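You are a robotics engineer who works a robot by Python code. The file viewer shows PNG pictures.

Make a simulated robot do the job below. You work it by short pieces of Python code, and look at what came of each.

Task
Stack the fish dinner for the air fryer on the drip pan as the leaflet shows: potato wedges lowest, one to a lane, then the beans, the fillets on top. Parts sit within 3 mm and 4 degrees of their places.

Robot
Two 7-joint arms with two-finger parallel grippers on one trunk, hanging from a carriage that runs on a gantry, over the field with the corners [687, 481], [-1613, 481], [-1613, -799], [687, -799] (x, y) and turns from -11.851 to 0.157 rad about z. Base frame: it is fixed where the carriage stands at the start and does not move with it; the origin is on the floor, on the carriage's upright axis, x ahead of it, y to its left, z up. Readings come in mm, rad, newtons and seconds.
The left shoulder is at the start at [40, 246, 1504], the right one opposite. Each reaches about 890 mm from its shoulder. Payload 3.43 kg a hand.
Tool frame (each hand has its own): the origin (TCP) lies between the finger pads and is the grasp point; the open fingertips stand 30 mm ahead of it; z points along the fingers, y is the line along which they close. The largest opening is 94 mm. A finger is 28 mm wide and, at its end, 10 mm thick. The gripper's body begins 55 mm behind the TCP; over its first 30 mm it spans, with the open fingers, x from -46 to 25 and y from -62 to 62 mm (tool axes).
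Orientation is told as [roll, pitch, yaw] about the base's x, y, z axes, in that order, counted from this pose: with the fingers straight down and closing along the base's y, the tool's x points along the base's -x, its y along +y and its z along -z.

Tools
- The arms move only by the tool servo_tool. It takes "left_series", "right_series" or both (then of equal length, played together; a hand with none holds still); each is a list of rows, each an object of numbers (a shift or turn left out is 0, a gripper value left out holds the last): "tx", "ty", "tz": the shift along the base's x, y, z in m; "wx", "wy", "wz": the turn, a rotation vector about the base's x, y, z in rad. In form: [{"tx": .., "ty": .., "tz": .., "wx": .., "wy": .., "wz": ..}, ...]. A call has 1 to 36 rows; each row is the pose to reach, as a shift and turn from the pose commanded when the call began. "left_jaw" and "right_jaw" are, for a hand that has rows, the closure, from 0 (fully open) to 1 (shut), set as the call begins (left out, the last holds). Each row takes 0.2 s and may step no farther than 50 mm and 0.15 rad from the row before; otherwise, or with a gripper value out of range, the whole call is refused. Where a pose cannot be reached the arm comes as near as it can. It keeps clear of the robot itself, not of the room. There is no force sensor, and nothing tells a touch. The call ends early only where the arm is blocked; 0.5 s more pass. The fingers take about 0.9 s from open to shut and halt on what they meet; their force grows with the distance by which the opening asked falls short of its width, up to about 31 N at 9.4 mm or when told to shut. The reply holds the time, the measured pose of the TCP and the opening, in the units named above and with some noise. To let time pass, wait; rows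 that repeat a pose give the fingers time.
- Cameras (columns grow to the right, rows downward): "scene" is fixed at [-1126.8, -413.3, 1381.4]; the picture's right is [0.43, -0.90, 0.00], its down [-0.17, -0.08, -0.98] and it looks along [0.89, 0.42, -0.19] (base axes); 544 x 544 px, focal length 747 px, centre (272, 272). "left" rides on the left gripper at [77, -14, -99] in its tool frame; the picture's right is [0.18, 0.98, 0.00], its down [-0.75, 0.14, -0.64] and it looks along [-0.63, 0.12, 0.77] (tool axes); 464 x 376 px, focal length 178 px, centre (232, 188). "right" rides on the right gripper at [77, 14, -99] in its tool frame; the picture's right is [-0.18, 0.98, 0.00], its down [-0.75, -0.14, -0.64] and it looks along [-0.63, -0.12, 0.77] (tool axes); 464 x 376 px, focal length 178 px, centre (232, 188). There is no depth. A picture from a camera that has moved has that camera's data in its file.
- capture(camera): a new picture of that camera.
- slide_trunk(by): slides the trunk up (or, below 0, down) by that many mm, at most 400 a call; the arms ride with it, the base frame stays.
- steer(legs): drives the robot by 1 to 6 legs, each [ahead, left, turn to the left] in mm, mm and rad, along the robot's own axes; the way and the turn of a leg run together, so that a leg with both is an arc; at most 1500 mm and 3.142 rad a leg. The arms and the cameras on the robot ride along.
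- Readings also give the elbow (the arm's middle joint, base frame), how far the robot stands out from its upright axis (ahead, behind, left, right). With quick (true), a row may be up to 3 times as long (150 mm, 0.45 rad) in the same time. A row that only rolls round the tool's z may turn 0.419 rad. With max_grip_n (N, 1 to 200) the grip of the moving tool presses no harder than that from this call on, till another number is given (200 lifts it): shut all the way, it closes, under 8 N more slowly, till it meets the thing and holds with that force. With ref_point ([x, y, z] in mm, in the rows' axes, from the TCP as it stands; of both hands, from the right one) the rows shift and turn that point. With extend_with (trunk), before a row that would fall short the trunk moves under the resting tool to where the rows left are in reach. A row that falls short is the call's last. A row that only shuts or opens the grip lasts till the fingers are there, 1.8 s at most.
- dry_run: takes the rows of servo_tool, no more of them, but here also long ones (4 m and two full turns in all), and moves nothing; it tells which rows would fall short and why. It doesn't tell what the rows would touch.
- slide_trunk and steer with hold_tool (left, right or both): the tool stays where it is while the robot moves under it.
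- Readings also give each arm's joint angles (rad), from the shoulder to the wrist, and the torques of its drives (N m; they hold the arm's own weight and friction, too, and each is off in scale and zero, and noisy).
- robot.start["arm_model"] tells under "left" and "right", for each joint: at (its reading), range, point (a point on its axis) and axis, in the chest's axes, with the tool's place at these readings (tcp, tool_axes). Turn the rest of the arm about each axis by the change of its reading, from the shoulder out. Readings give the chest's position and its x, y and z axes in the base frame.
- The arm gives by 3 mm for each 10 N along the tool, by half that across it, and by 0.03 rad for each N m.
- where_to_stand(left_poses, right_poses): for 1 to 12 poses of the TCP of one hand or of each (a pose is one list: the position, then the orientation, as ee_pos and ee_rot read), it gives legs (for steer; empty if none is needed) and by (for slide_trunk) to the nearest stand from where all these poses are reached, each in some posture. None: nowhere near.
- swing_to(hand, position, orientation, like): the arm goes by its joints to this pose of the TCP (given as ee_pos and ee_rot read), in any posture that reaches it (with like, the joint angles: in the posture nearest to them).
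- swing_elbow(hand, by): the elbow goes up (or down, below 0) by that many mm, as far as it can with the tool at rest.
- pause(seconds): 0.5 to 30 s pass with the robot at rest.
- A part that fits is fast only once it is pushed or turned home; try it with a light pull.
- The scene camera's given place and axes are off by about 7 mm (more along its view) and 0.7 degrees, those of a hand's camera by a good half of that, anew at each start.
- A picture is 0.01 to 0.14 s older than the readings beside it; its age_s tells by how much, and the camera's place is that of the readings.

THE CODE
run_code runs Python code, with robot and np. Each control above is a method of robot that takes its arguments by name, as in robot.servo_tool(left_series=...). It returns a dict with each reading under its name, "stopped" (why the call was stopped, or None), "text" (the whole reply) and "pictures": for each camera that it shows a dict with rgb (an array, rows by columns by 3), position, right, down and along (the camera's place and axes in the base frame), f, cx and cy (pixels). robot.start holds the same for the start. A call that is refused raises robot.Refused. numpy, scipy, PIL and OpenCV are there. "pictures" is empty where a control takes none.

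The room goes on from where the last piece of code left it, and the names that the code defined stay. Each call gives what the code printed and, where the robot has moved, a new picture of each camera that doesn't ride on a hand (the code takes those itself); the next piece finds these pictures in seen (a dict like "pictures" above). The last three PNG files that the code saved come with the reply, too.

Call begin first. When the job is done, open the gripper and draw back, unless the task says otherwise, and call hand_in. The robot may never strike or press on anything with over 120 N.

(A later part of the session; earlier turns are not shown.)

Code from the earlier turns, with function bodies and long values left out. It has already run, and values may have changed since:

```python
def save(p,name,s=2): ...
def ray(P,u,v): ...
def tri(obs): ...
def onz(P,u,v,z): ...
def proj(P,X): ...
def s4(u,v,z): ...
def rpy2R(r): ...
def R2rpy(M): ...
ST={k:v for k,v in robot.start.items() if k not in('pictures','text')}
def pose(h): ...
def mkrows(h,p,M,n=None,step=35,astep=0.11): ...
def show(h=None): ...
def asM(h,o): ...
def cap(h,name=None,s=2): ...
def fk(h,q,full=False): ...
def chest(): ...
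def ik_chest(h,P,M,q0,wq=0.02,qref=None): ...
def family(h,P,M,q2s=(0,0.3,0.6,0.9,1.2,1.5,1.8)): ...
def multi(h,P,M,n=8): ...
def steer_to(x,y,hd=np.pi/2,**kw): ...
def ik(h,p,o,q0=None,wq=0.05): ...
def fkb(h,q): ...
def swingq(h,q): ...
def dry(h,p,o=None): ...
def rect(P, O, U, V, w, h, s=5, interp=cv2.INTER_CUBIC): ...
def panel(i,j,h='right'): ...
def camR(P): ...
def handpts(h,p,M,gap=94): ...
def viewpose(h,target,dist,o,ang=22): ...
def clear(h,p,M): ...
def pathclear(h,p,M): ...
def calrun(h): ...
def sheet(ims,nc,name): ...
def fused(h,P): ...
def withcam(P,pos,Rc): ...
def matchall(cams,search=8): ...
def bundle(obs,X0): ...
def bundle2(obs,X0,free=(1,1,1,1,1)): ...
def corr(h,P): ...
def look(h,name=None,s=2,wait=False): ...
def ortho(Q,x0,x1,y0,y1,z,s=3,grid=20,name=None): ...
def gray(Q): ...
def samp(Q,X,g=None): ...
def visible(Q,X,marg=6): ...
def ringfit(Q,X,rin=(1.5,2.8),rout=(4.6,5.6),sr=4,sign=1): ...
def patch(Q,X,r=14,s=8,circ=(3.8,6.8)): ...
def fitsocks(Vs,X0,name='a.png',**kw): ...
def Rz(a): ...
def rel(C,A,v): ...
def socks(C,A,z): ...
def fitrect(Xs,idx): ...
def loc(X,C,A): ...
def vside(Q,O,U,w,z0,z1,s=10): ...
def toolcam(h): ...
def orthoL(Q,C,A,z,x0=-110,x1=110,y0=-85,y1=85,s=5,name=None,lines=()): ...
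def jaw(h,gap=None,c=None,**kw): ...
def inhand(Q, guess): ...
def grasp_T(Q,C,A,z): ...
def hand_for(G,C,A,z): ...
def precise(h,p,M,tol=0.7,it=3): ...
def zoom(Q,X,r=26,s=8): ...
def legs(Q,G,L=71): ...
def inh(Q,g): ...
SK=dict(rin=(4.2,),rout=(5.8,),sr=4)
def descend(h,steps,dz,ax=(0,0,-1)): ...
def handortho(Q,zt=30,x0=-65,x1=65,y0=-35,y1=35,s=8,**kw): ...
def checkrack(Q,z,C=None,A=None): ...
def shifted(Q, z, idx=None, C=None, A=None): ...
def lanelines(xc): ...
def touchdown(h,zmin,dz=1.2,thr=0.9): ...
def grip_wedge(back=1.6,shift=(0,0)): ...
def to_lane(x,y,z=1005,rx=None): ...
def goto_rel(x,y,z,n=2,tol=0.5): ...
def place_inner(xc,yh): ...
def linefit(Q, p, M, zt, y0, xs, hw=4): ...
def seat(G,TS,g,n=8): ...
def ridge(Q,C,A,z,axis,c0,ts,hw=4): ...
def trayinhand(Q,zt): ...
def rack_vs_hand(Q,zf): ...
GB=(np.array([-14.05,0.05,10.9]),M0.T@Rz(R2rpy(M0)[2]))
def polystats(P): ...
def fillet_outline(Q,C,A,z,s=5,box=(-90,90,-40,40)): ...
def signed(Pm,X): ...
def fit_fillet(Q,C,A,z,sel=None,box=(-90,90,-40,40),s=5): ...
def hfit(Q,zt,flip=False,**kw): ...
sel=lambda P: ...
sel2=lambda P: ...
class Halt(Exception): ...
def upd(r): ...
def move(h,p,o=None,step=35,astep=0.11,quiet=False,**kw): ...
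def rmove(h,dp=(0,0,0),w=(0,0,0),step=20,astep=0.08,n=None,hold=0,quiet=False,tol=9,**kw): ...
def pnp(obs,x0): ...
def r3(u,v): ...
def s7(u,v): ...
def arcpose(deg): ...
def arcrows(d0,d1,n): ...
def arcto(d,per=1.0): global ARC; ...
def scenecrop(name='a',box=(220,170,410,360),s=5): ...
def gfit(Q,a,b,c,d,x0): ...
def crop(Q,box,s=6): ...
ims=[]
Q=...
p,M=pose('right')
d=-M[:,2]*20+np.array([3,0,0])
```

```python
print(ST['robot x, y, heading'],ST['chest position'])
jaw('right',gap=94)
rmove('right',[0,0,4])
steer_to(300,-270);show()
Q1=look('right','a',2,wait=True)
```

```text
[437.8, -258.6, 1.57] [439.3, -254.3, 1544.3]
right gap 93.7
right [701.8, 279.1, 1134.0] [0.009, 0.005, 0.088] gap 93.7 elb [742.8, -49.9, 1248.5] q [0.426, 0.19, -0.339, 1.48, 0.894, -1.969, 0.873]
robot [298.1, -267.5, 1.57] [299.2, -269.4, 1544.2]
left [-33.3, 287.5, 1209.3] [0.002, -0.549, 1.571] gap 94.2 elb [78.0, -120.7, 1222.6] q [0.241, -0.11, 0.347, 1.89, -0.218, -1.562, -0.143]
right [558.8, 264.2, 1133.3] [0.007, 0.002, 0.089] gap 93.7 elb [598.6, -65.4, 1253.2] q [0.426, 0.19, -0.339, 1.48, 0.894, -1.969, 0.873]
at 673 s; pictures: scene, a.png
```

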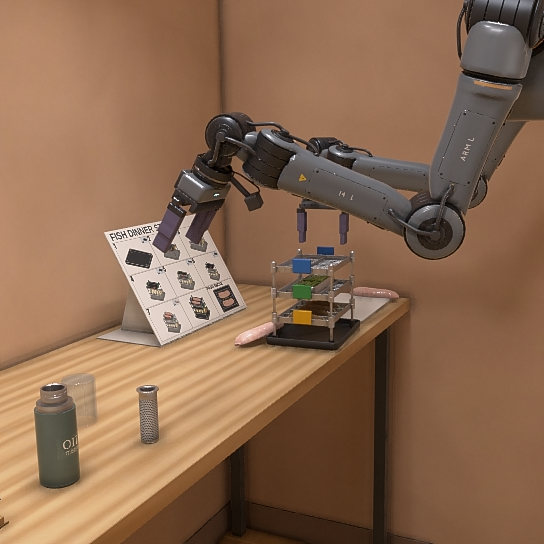

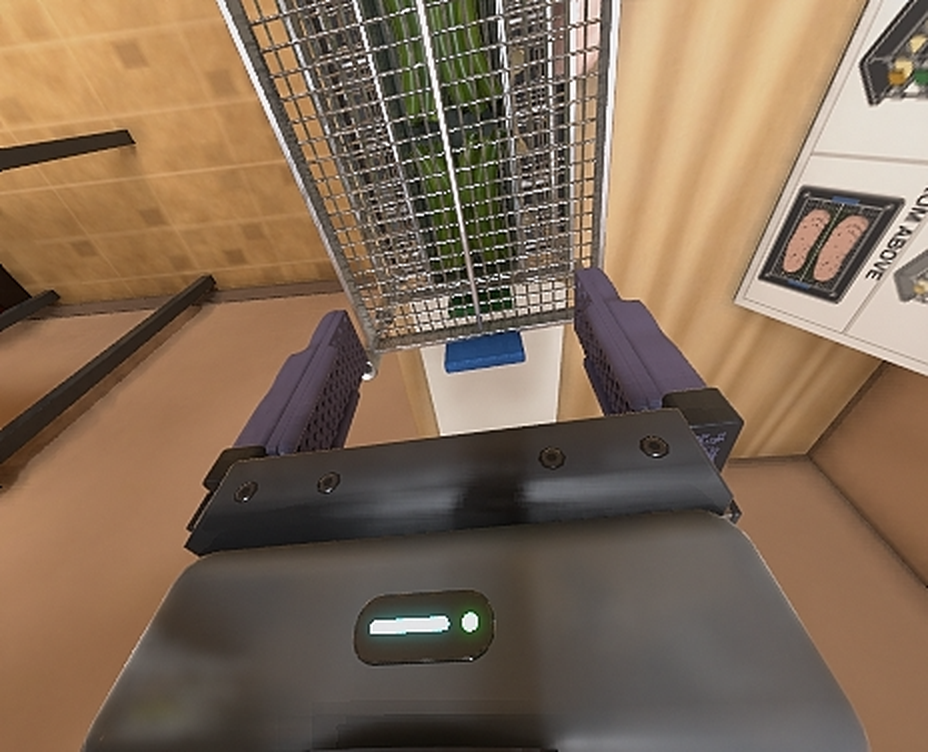

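```python
steer_to(255,-280);show()
Q2=look('right',None,wait=True)
move('right',[460,254,1134],[0,0,0.09],step=20);Q3=look('right','a',2,wait=True)
move('right',[420,274,1134],[0,0,0.09],step=20);Q4=look('right','b',2,wait=True)
C0=np.array([501,265,0.]);A0=np.radians(5.4)
Xs=fitsocks([Q1,Q2,Q3,Q4],socks(C0,A0,1077.6),name='c.png',**SK)
print(Xs)
```

```text
robot [256.1, -275.8, 1.573] [255.0, -281.1, 1544.6]
left [-76.6, 276.7, 1209.9] [0.002, -0.549, 1.571] gap 94.2 elb [33.5, -131.5, 1223.6] q [0.241, -0.11, 0.347, 1.89, -0.218, -1.562, -0.143]
right [514.0, 253.7, 1132.4] [0.007, 0.002, 0.089] gap 93.7 elb [553.5, -76.3, 1252.1] q [0.426, 0.19, -0.339, 1.48, 0.894, -1.969, 0.873]
right [460.3, 253.1, 1135.3] [-0.003, 0.002, 0.089] gap 93.7 elb [535.9, -67.8, 1252.0] q [0.454, 0.147, -0.452, 1.47, 0.899, -1.979, 0.986]
right [421.1, 274.2, 1134.4] [-0.005, 0.002, 0.089] gap 93.7 elb [509.3, -48.8, 1263.1] q [0.524, 0.056, -0.475, 1.346, 0.887, -1.93, 1.023]
    [ 414.3  187.8 1077.6] 0.51    [ 414.2  187.3 1077.6] 0.45    [ 414.6  187.6 1077.6] 0.34
 (array([ 414.3,  187.7, 1078. ]), [0.2, 0.3, 0.1])
    [ 600.3  203.7 1077.6] 0.22    [ 401.7  324.6 1077.6] 0.44    [ 401.5  324.9 1077.6] 0.31
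 (array([ 401.9,  325.2, 1076.4]), [0.1, 0.1])
[[ 414.3         187.7        1078.        ]
 [ 601.07629829  205.15240589 1077.6       ]
 [ 588.08935105  342.53995701 1077.6       ]
 [ 401.9         325.2        1076.4       ]]
at 677 s; pictures: scene, a.png, b.png, c.png
```

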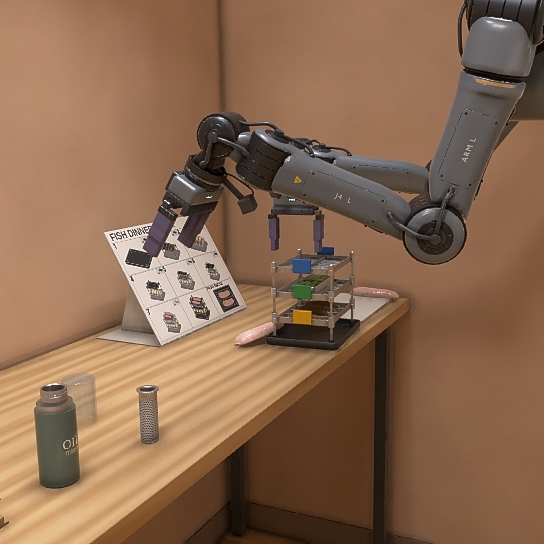

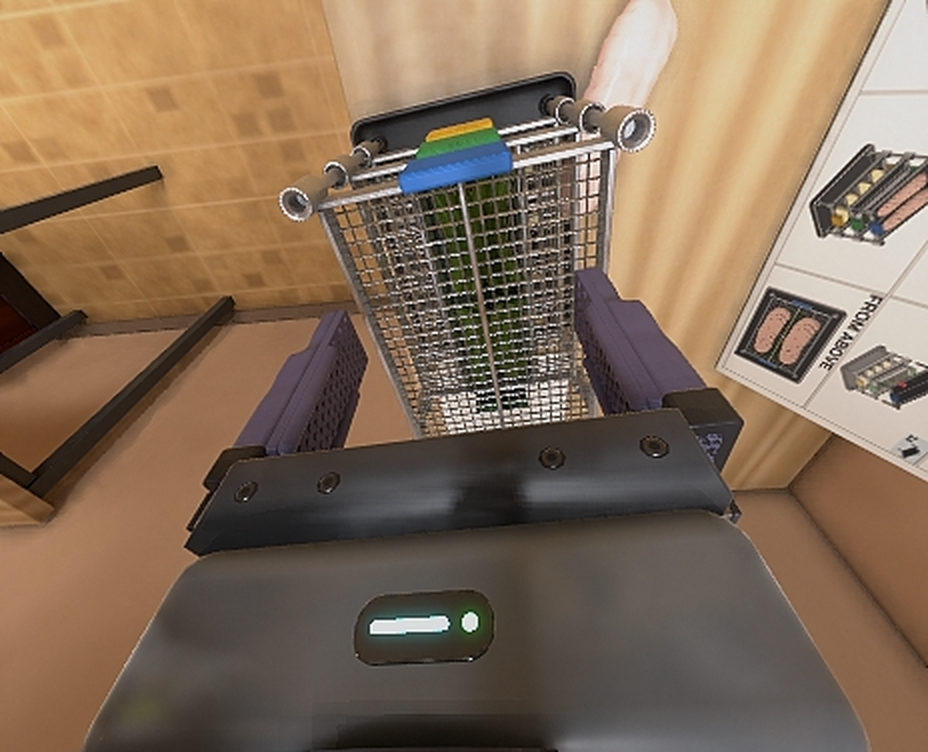

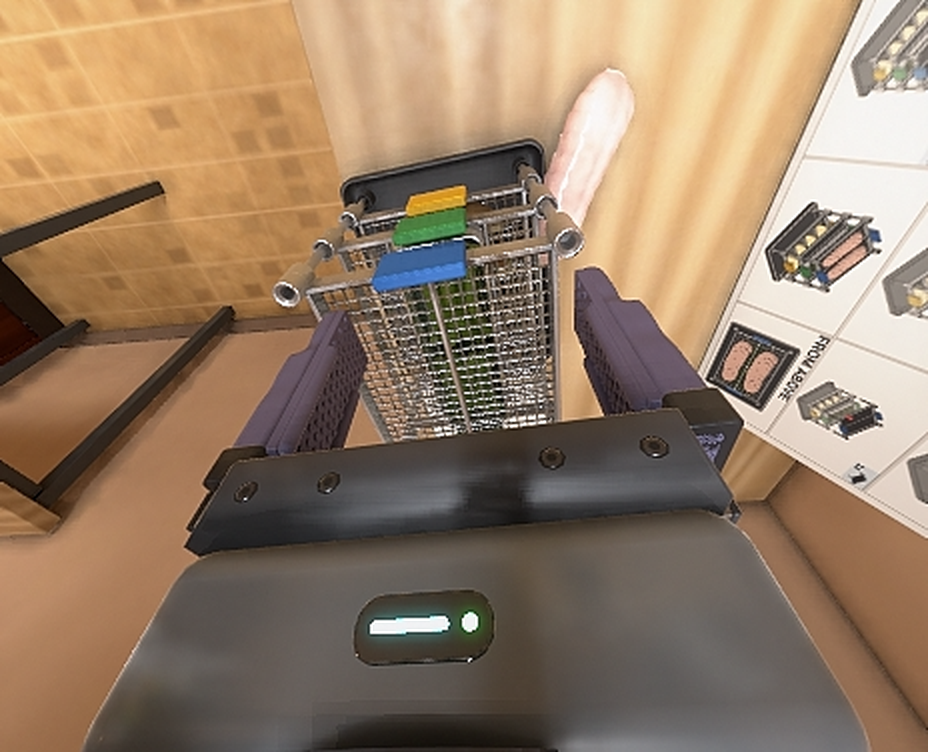

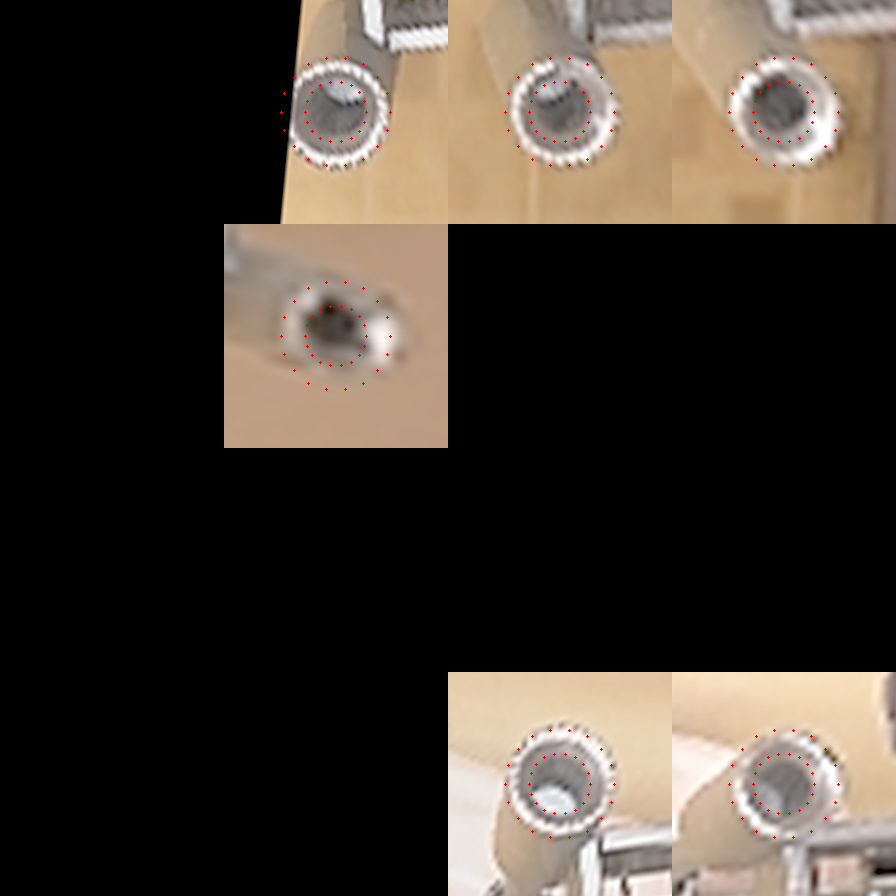

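```python
PC,PA=fitrect([[414.3,187.6,0],[601.0,203.6,0],[401.6,324.8,0]],[0,1,3])
box=[((-82,-28.5),(82,-28.5)),((82,-28.5),(82,28.5)),((82,28.5),(-82,28.5)),((-82,28.5),(-82,-28.5))]
ims=[orthoL(Q,PC,PA,1025,-110,110,-50,50,s=5,lines=box) for Q in (Q1,Q2,Q3)]
sheet(ims,1,'a.png')
for Q in (Q1,Q2,Q3,Q4): checkrack(Q,1077.6);print()
```

```text
C [501.5  264.32] A 0.0875 res [[0.4, 0.2], [-0.2, -0.2], [-0.2, -0.0]]

  socket 0 [0.4 0.4 0. ] 0.51
  socket 1 [-0.9 -0.2  0. ] 0.22

  socket 0 [ 0.3 -0.1  0. ] 0.45
  socket 3 [ 0.  -0.1  0. ] 0.44

  socket 0 [0.7 0.2 0. ] 0.34
  socket 3 [-0.3  0.1  0. ] 0.31

at 677 s; pictures: a.png
```

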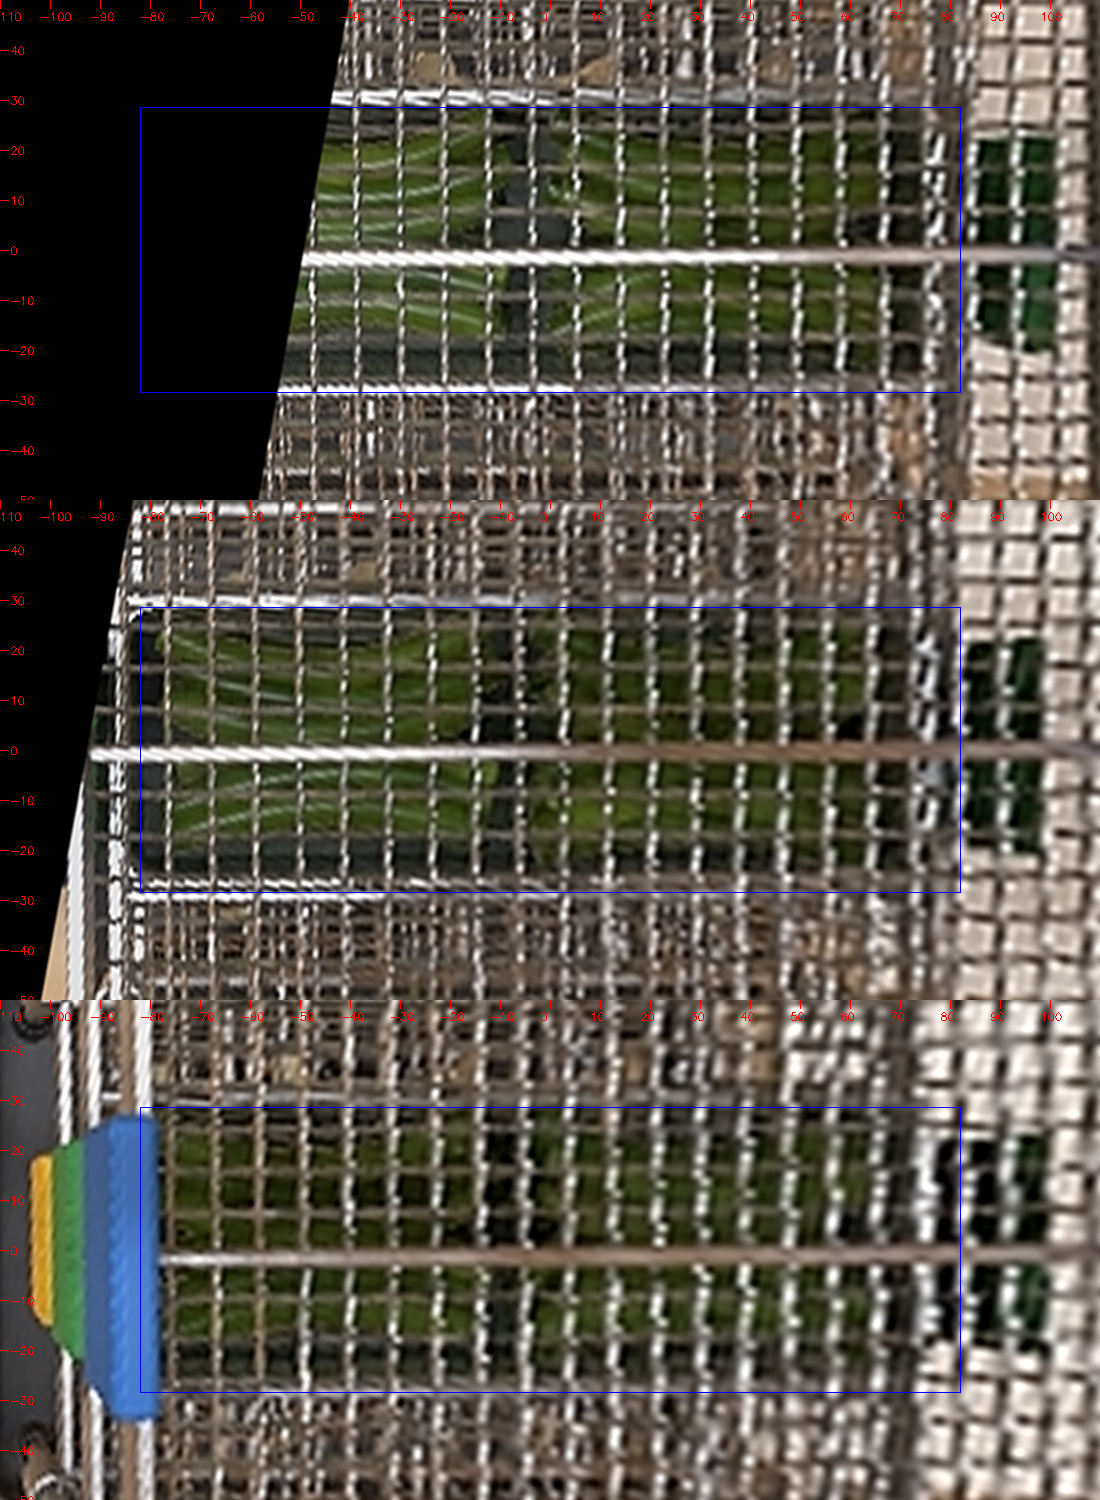

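```python
print(GB)
jaw('right',gap=24,max_grip_n=200)
M=rpy2R([0,0,PA])
move('right',rel(PC,PA,[-13,0,1130]),M,step=20)
move('right',rel(PC,PA,[-13,0,1106]),M,step=8)
Q=precise('right',rel(PC,PA,[-13,0,1104]),M)
checkrack(Q,1077.6);print(rack_vs_hand(Q,1068.5));save(Q,'a.png')
```

```text
(array([-14.05,   0.05,  10.9 ]), array([[-9.99996894e-01, -4.13349063e-18,  2.49233728e-03],
       [ 5.13252160e-06,  9.99997880e-01,  2.05931425e-03],
       [-2.49233199e-03,  2.05932064e-03, -9.99994774e-01]]))
right gap 24.4
right [488.5, 263.8, 1130.3] [0.002, -0.005, 0.089] gap 24.4 elb [539.8, -68.6, 1252.8] q [0.459, 0.145, -0.377, 1.429, 0.869, -1.943, 0.934]
right [487.3, 263.4, 1105.4] [-0.001, -0.008, 0.088] gap 24.4 elb [523.4, -71.2, 1247.5] q [0.436, 0.101, -0.335, 1.372, 0.869, -1.862, 0.902]
err [-0.7 -0.1  0.5] [-0.0026 -0.0027 -0.0009]
  socket 0 [ 0.4 -0.3  0. ] 0.44
  socket 3 [ 0.2 -0.7  0. ] 0.34
[(np.float64(0.0429), np.float64(-62.19), np.float64(1.4)), (np.float64(-0.0334), np.float64(62.53), np.float64(0.97))] (np.float64(-0.0376), np.float64(-91.01), np.float64(2.05))
rack centre in hand frame -1.91 0.17 0.0048
(np.float64(-1.9100000000000108), np.float64(0.1700000000000017), np.float64(0.004750000000000001))
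at 684 s; pictures: scene, a.png
```

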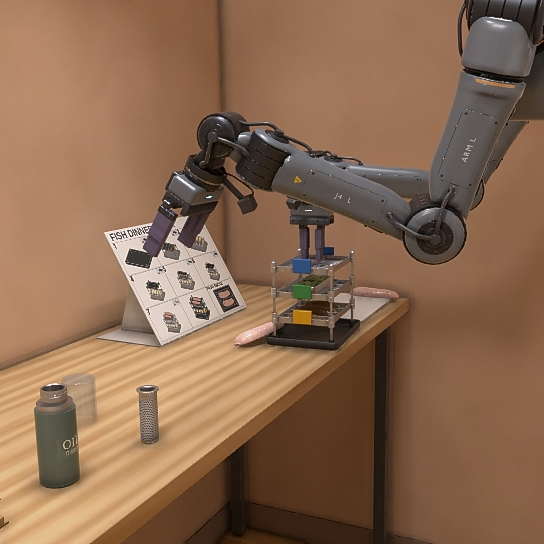

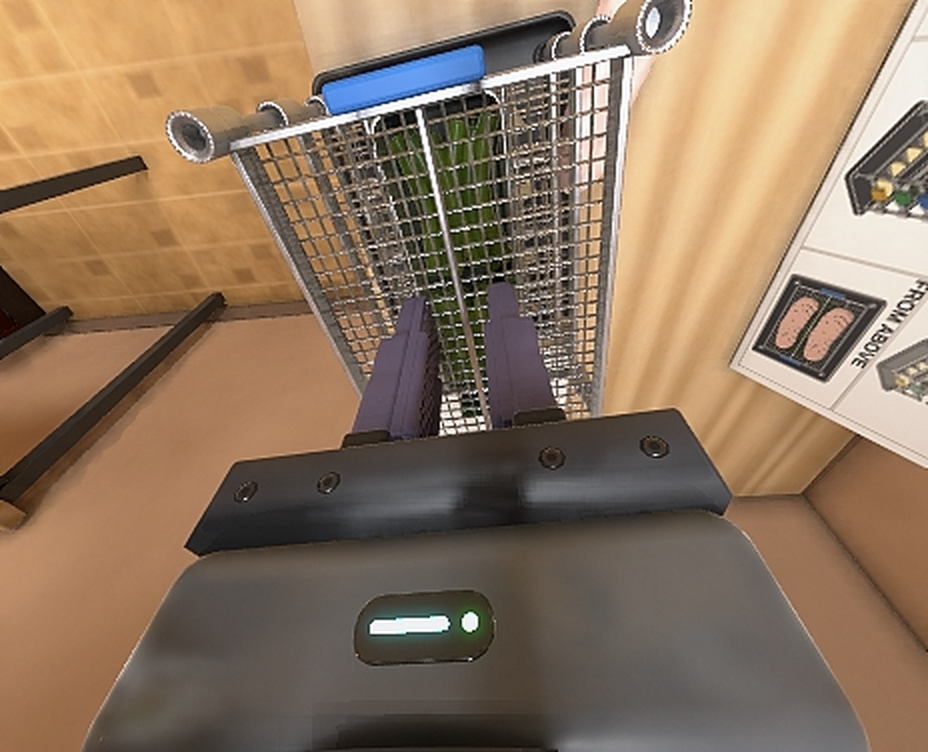

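```python
print([ridge(Q,PC,PA,1068.5,0,y,np.arange(-70,71,10),hw=4) for y in(-64.1,64.1)], ridge(Q,PC,PA,1064.7,0,0,np.arange(-70,71,10),hw=4))
fr=[((-89.1,-64.1),(89.1,-64.1)),((89.1,-64.1),(89.1,64.1)),((89.1,64.1),(-89.1,64.1)),((-89.1,64.1),(-89.1,-64.1))]
orthoL(Q,PC,PA,1068.5,lines=fr,name='a')
rmove('right',[0,0,-10],step=4)
Q=precise('right',rel(PC,PA,[-13.5,0,1092]),M)
Q=touchdown('right',1086.5)
```

```text
[(np.float64(-0.0122), np.float64(-64.34), np.float64(1.31)), (np.float64(-0.0092), np.float64(63.15), np.float64(0.07))] (np.float64(-0.0005), np.float64(-0.01), np.float64(0.95))
right [489.4, 264.0, 1094.6] [-0.003, -0.002, 0.086] gap 24.4 elb [519.9, -71.3, 1247.7] q [0.429, 0.082, -0.309, 1.347, 0.866, -1.833, 0.887]
err [ 0.4 -0.3 -0.3] [-0.0025 -0.0016 -0.0011]
1090.5 [ 488.2  263.6 1091.5] [0.17 0.11]
1089.3 [ 488.   263.4 1089.7] [-0.15 -0.1 ]
1088.1 [ 488.2  262.6 1087.8] [-1.02  0.33]
1086.9 [ 488.8  263.3 1087.1] [0.25 0.05]
1085.7 [ 488.8  263.5 1087. ] [2.08 0.96]
at 689 s; pictures: scene, a.png
```

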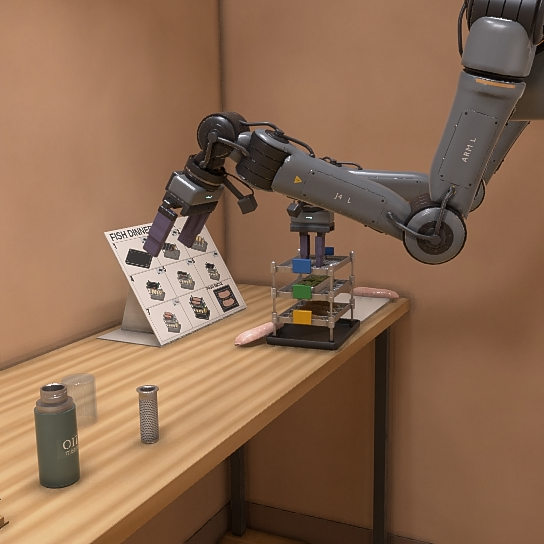

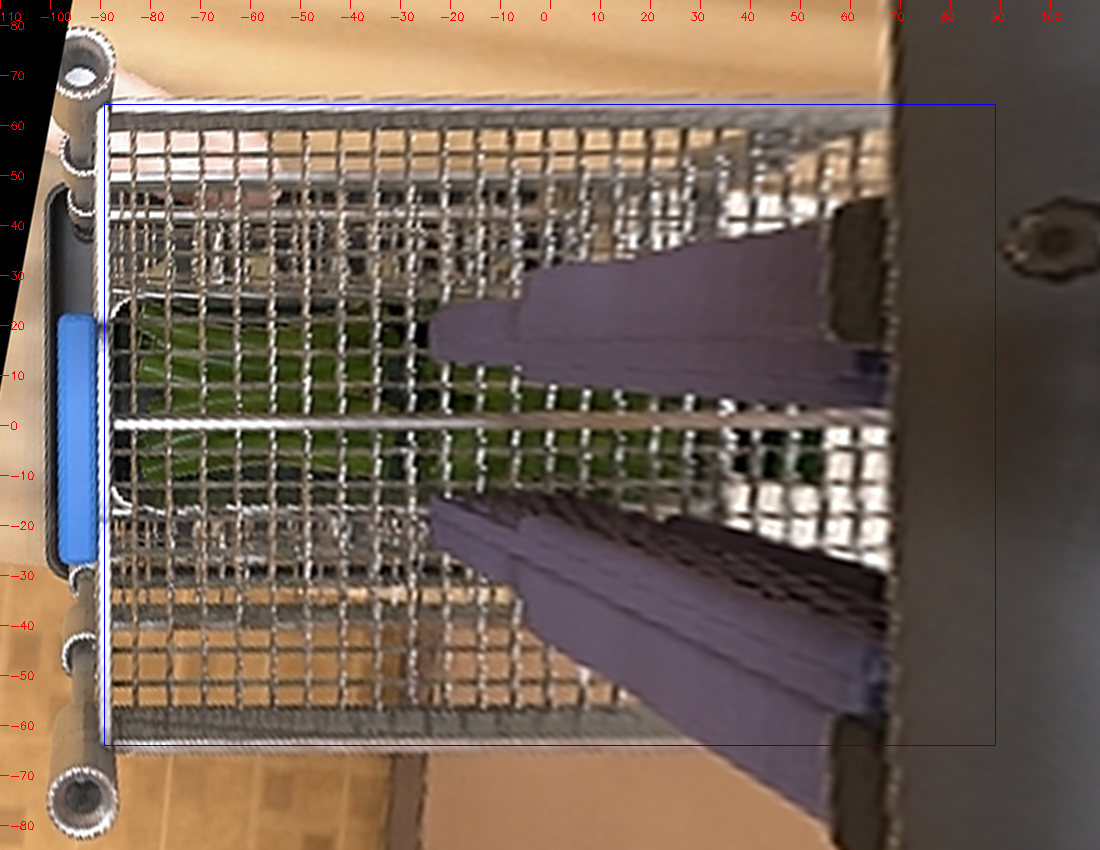

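```python
rmove('right',[0,0,2.0],quiet=True,hold=1)
jaw('right',c=1.0,max_grip_n=200)
Q=look('right',wait=True);checkrack(Q,1077.6);print(Q['hand'][0],ST['right_joint torques'])
GB2=grasp_T(Q,PC,PA,1077.6);print(GB2)
p,M=Q['hand'];gB=(socks(PC,PA,1077.6)[[0,3]]-p)@M
for i in range(3):
    rmove('right',[0,0,5],step=2.5,quiet=True,hold=1);Q=look('right');print(Q['hand'][0].round(1),inh(Q,gB),ST['right_joint torques'])
save(Q,'a.png');scenecrop('c')
```

```text
right gap 2.5
  socket 0 [ 0.7 -0.3  0. ] 0.5
[ 488.68359591  262.82379999 1087.20535809] [21.75, -1.58, 1.38, 7.13, -0.04, 0.1, 0.17]
(array([-12.88160584,   0.39332552,   9.63176918]), array([[-9.99997365e-01, -7.76877517e-04, -2.16012479e-03],
       [-7.68591453e-04,  9.99992354e-01, -3.83410688e-03],
       [ 2.16308691e-03, -3.83243652e-03, -9.99990317e-01]]))
[ 489.2  262.8 1092.3] [[-0.7, -0.3, 0.0], [-0.6, -138.3, 0.5]] [22.78, -1.2, 1.89, 7.74, -0.02, -0.02, 0.08]
[ 488.6  262.6 1096.9] [[-0.7, -0.2, 0.0], [-0.6, -138.2, 0.5]] [23.33, -1.0, 1.85, 7.25, -0.08, -0.04, 0.1]
[ 489.4  262.4 1101.8] [[-0.6, -0.2, 0.0], [-0.5, -138.2, 0.5]] [22.61, -0.86, 2.09, 7.6, -0.21, 0.23, 0.0]
at 694 s; pictures: scene, a.png, c.png
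```

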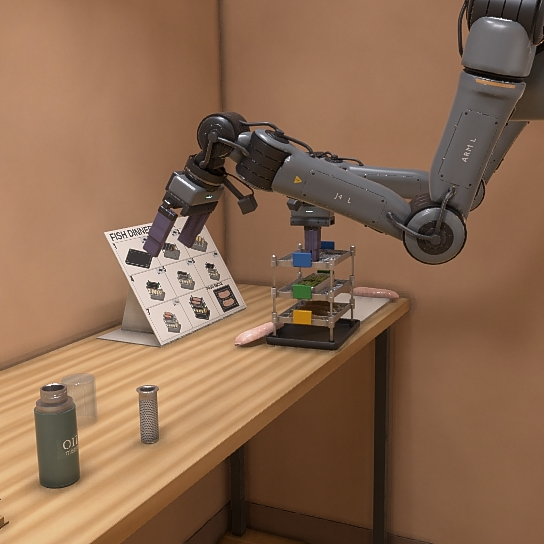

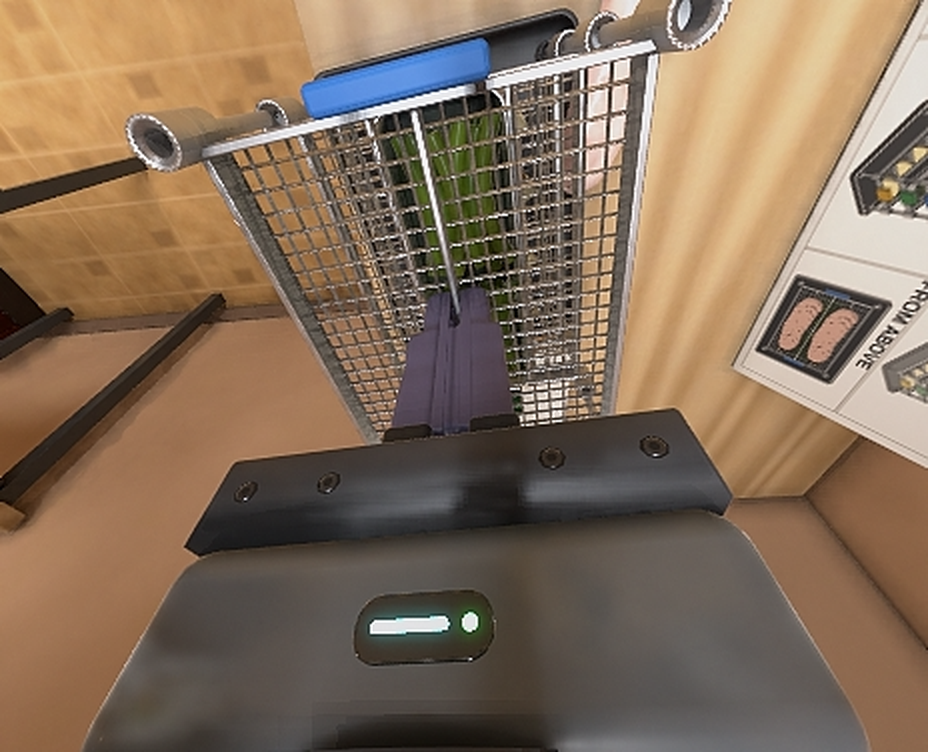

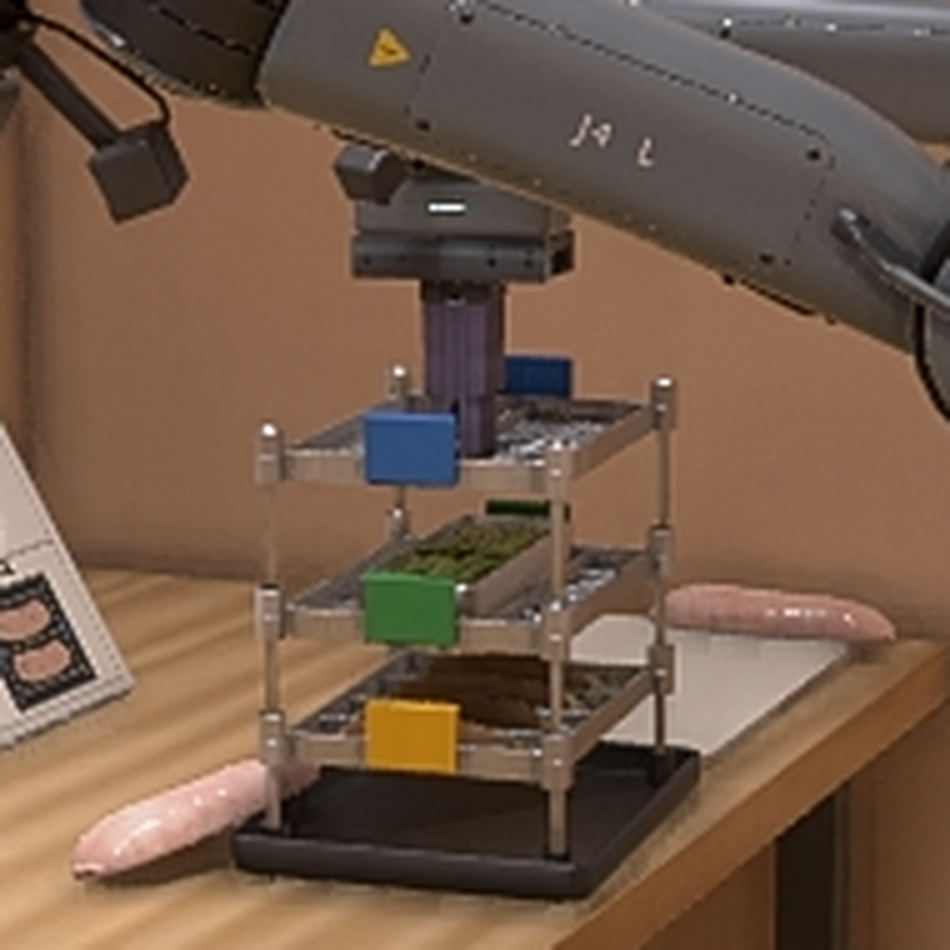

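```python
rmove('right',[0,0,26],step=6)
Q=look('right',wait=True);print(legs(Q,GB2).round(1),inh(Q,gB[:1]));scenecrop('c')
```

```text
right [489.3, 263.3, 1128.3] [-0.004, -0.002, 0.089] gap 2.5 elb [538.6, -66.9, 1254.8] q [0.454, 0.141, -0.363, 1.424, 0.86, -1.939, 0.932]
[[ 414.4  187.7 1048.1]
 [ 601.7  204.  1047.9]
 [ 589.7  341.5 1047.9]
 [ 402.4  325.1 1048.2]] [[-0.6, -0.2, 0.0]]
at 696 s; pictures: scene, c.png
```

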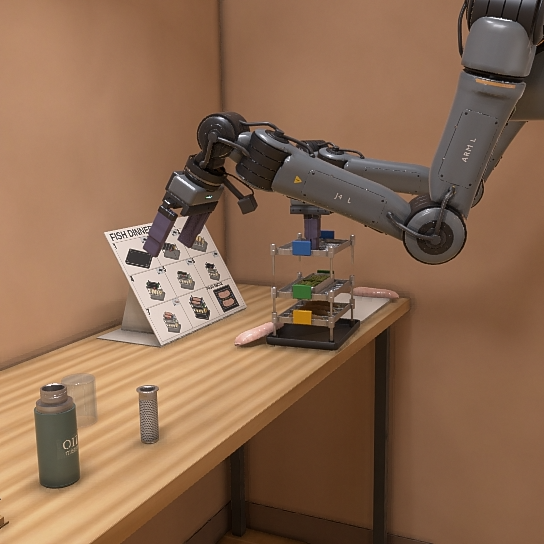

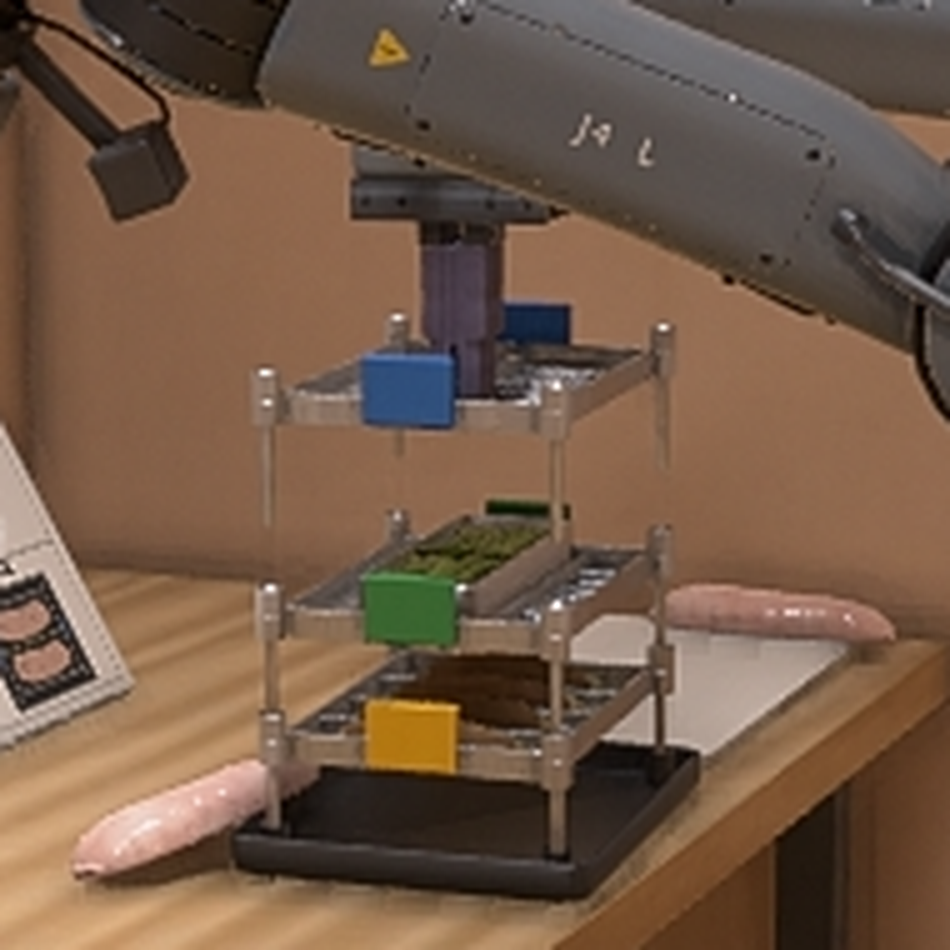

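```python
steer_to(-215,-270);show()
Q=look('right','a',wait=True);print(legs(Q,GB2).round(1),inh(Q,gB[:1]))
```

```text
robot [-215.7, -271.6, 1.566] [-216.5, -269.1, 1543.5]
left [-545.6, 290.1, 1209.7] [0.002, -0.549, 1.568] gap 94.2 elb [-436.0, -119.4, 1221.7] q [0.241, -0.11, 0.347, 1.89, -0.218, -1.562, -0.143]
right [20.2, 274.0, 1127.7] [-0.003, -0.001, 0.084] gap 2.5 elb [67.6, -55.4, 1255.4] q [0.454, 0.141, -0.363, 1.424, 0.86, -1.939, 0.932]
[[ -56.8  198.1 1048.2]
 [ 130.6  213.6 1048.1]
 [ 119.2  351.1 1048.2]
 [ -68.2  335.6 1048.2]] [[-1.0, -0.5, 0.0]]
at 699 s; pictures: scene, a.png
```

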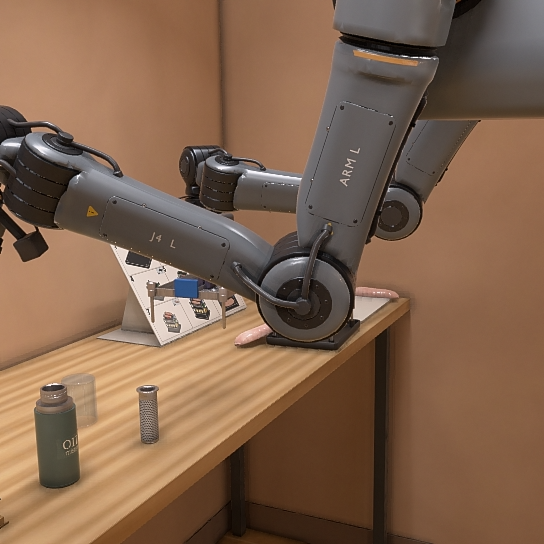

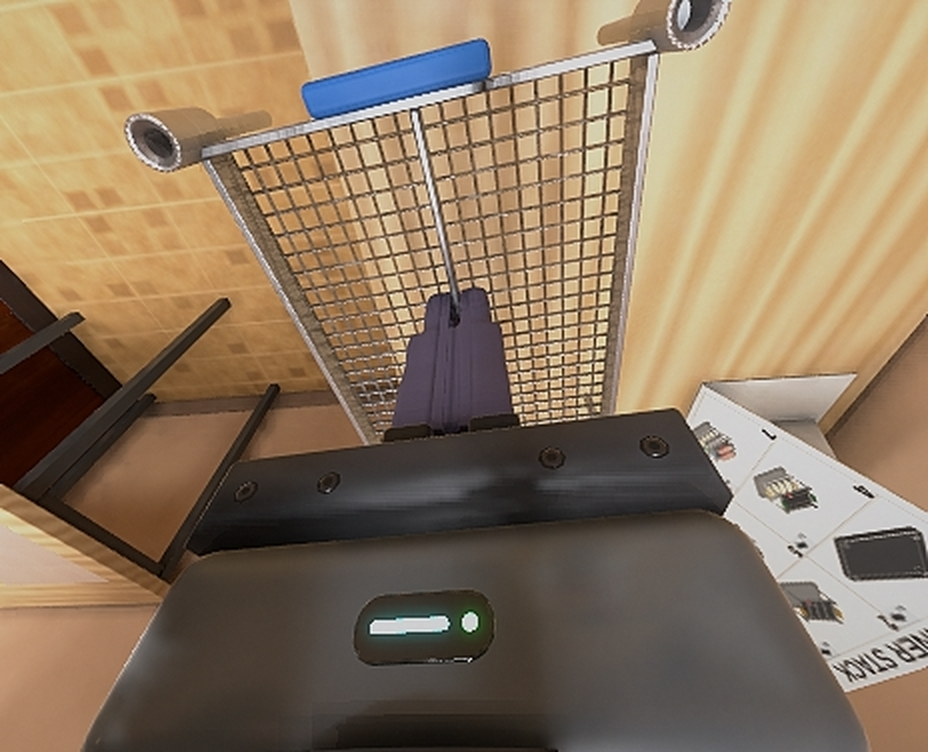

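```python
p,M=pose('right');dry('right',[p[0],p[1],960],M)
rmove('right',[0,0,-(p[2]-972)],step=15)
Q=look('right',wait=True);print(legs(Q,GB2).round(1))
Q=touchdown('right',959.5,dz=1.5,thr=0.8);print(legs(Q,GB2).round(1),inh(Q,gB[:1]))
```

```text
every row is in reach
right [19.6, 273.2, 972.3] [-0.003, 0.001, 0.084] gap 2.5 elb [-11.4, -60.7, 1249.6] q [0.433, -0.124, 0.026, 0.981, 0.689, -1.374, 0.831]
[[-55.5 199.2 891.9]
 [131.9 214.8 891.7]
 [120.4 352.3 891.7]
 [-66.9 336.7 892. ]]
971.0 [ 19.9 273.9 969.9] [-0.28  0.27]
969.5 [ 18.9 275.  969.2] [-0.75  0.14]
968.0 [ 19.4 274.  967. ] [-1.14  0.08]
966.5 [ 19.3 274.5 964.9] [-1.04  0.21]
965.0 [ 19.8 276.  963.8] [-0.9   0.32]
963.5 [ 19.8 275.5 962.7] [-0.93  0.21]
962.0 [ 19.2 274.3 961.5] [-1.02  0.5 ]
960.5 [ 19.2 274.6 961.5] [1.55 0.88]
[[-56.2 199.6 880.9]
 [131.2 214.9 880.7]
 [120.  352.4 880.8]
 [-67.4 337.2 881. ]] [[-0.7, -0.3, 0.0]]
at 708 s; pictures: scene
```

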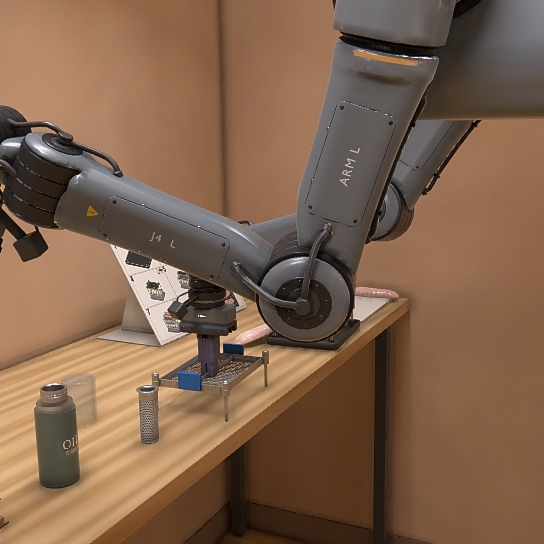

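```python
rmove('right',[0,0,1.5],quiet=True,hold=1)
BLUE_AT=legs(look('right'),GB2).mean(0);BLUE_A=R2rpy(pose('right')[1])[2]
jaw('right',gap=24)
rmove('right',[0,0,35],step=8)
Q=look('right','a',wait=True);checkrack(Q,951.8,BLUE_AT,BLUE_A)
rmove('right',[0,0,100],step=20)
jaw('right',gap=94)
```

```text
right gap 24.7
right [20.0, 273.3, 997.8] [-0.003, -0.001, 0.084] gap 24.7 elb [-2.9, -68.9, 1246.8] q [0.419, -0.096, -0.044, 1.068, 0.752, -1.468, 0.812]
  socket 0 [1.5 0.6 0. ] 0.48
  socket 3 [1.2 0.  0. ] 0.52
right [20.2, 274.1, 1096.8] [-0.003, -0.001, 0.084] gap 24.7 elb [47.7, -61.9, 1251.0] q [0.433, 0.087, -0.314, 1.346, 0.881, -1.84, 0.871]
right gap 93.8
at 716 s; pictures: scene, a.png
```

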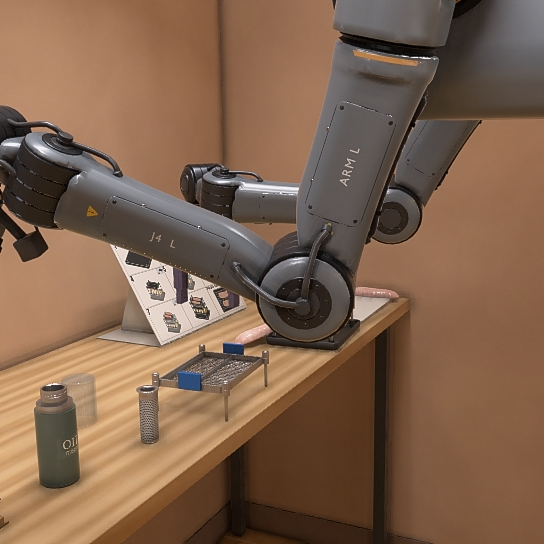

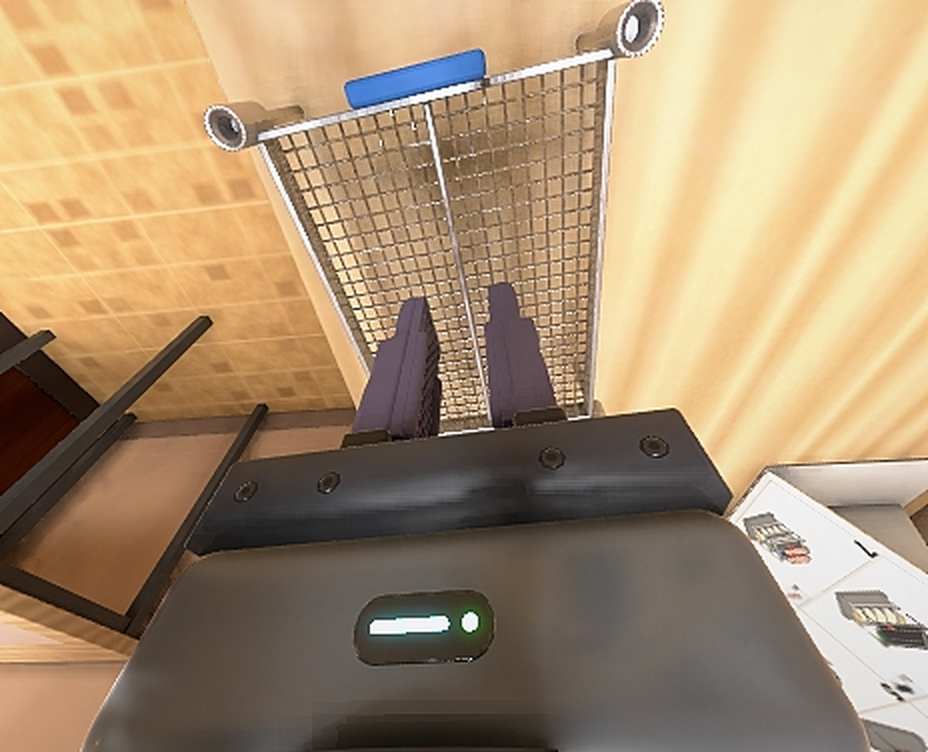

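```python
steer_to(255,-280);show()
M=rpy2R([0,0,PA]);V=[]
for (x,y) in ((-10,0),(40,40),(90,40),(90,-60),(40,-60)):
    move('right',rel(PC,PA,[x,y,1075]),M,step=25,quiet=True);Q=look('right',wait=True);V.append(Q);checkrack(Q,1017.8)
show()
wl=sum([lanelines(xc) for xc in(-65.8,-21.9,21.9,65.8)],[])
save(V[0],'a.png')
sheet([orthoL(Q,PC,PA,938.5,-100,100,10,80,s=6,lines=wl) for Q in V[1:3]],1,'b.png')
sheet([orthoL(Q,PC,PA,938.5,-100,100,-80,-10,s=6,lines=wl) for Q in V[3:5]],1,'c.png')
```

```text
robot [258.8, -279.8, 1.565] [256.4, -279.7, 1543.4]
left [-74.1, 278.7, 1209.5] [0.002, -0.549, 1.568] gap 94.2 elb [36.7, -131.0, 1221.2] q [0.241, -0.11, 0.347, 1.89, -0.218, -1.562, -0.143]
right [494.1, 264.2, 1094.9] [-0.003, -0.002, 0.085] gap 93.8 elb [524.0, -71.3, 1252.6] q [0.435, 0.086, -0.312, 1.344, 0.881, -1.838, 0.869]
  socket 0 [1.  0.2 0. ] 0.48
  socket 3 [ 0.3 -0.3  0. ] 0.51
  socket 2 [ 1.1 -0.9  0. ] 0.32
  socket 1 [1.1 1.3 0. ] 0.32
  socket 2 [ 0.7 -0.8  0. ] 0.2
  socket 1 [0.4 0.3 0. ] 0.22
  socket 2 [ 0.3 -0.1  0. ] 0.26
  socket 1 [1.5 3.  0. ] 0.31
  socket 2 [1.2 0.8 0. ] 0.2
left [-73.7, 278.7, 1209.5] [0.002, -0.549, 1.568] gap 94.2 elb [40.5, -129.6, 1221.3] q [0.241, -0.11, 0.347, 1.89, -0.218, -1.562, -0.143]
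right [547.3, 207.7, 1074.9] [-0.002, 0.0, 0.084] gap 93.8 elb [550.7, -129.5, 1224.8] q [0.244, 0.161, -0.215, 1.536, 0.859, -1.841, 0.813]
at 727 s; pictures: scene, a.png, b.png, c.png
```

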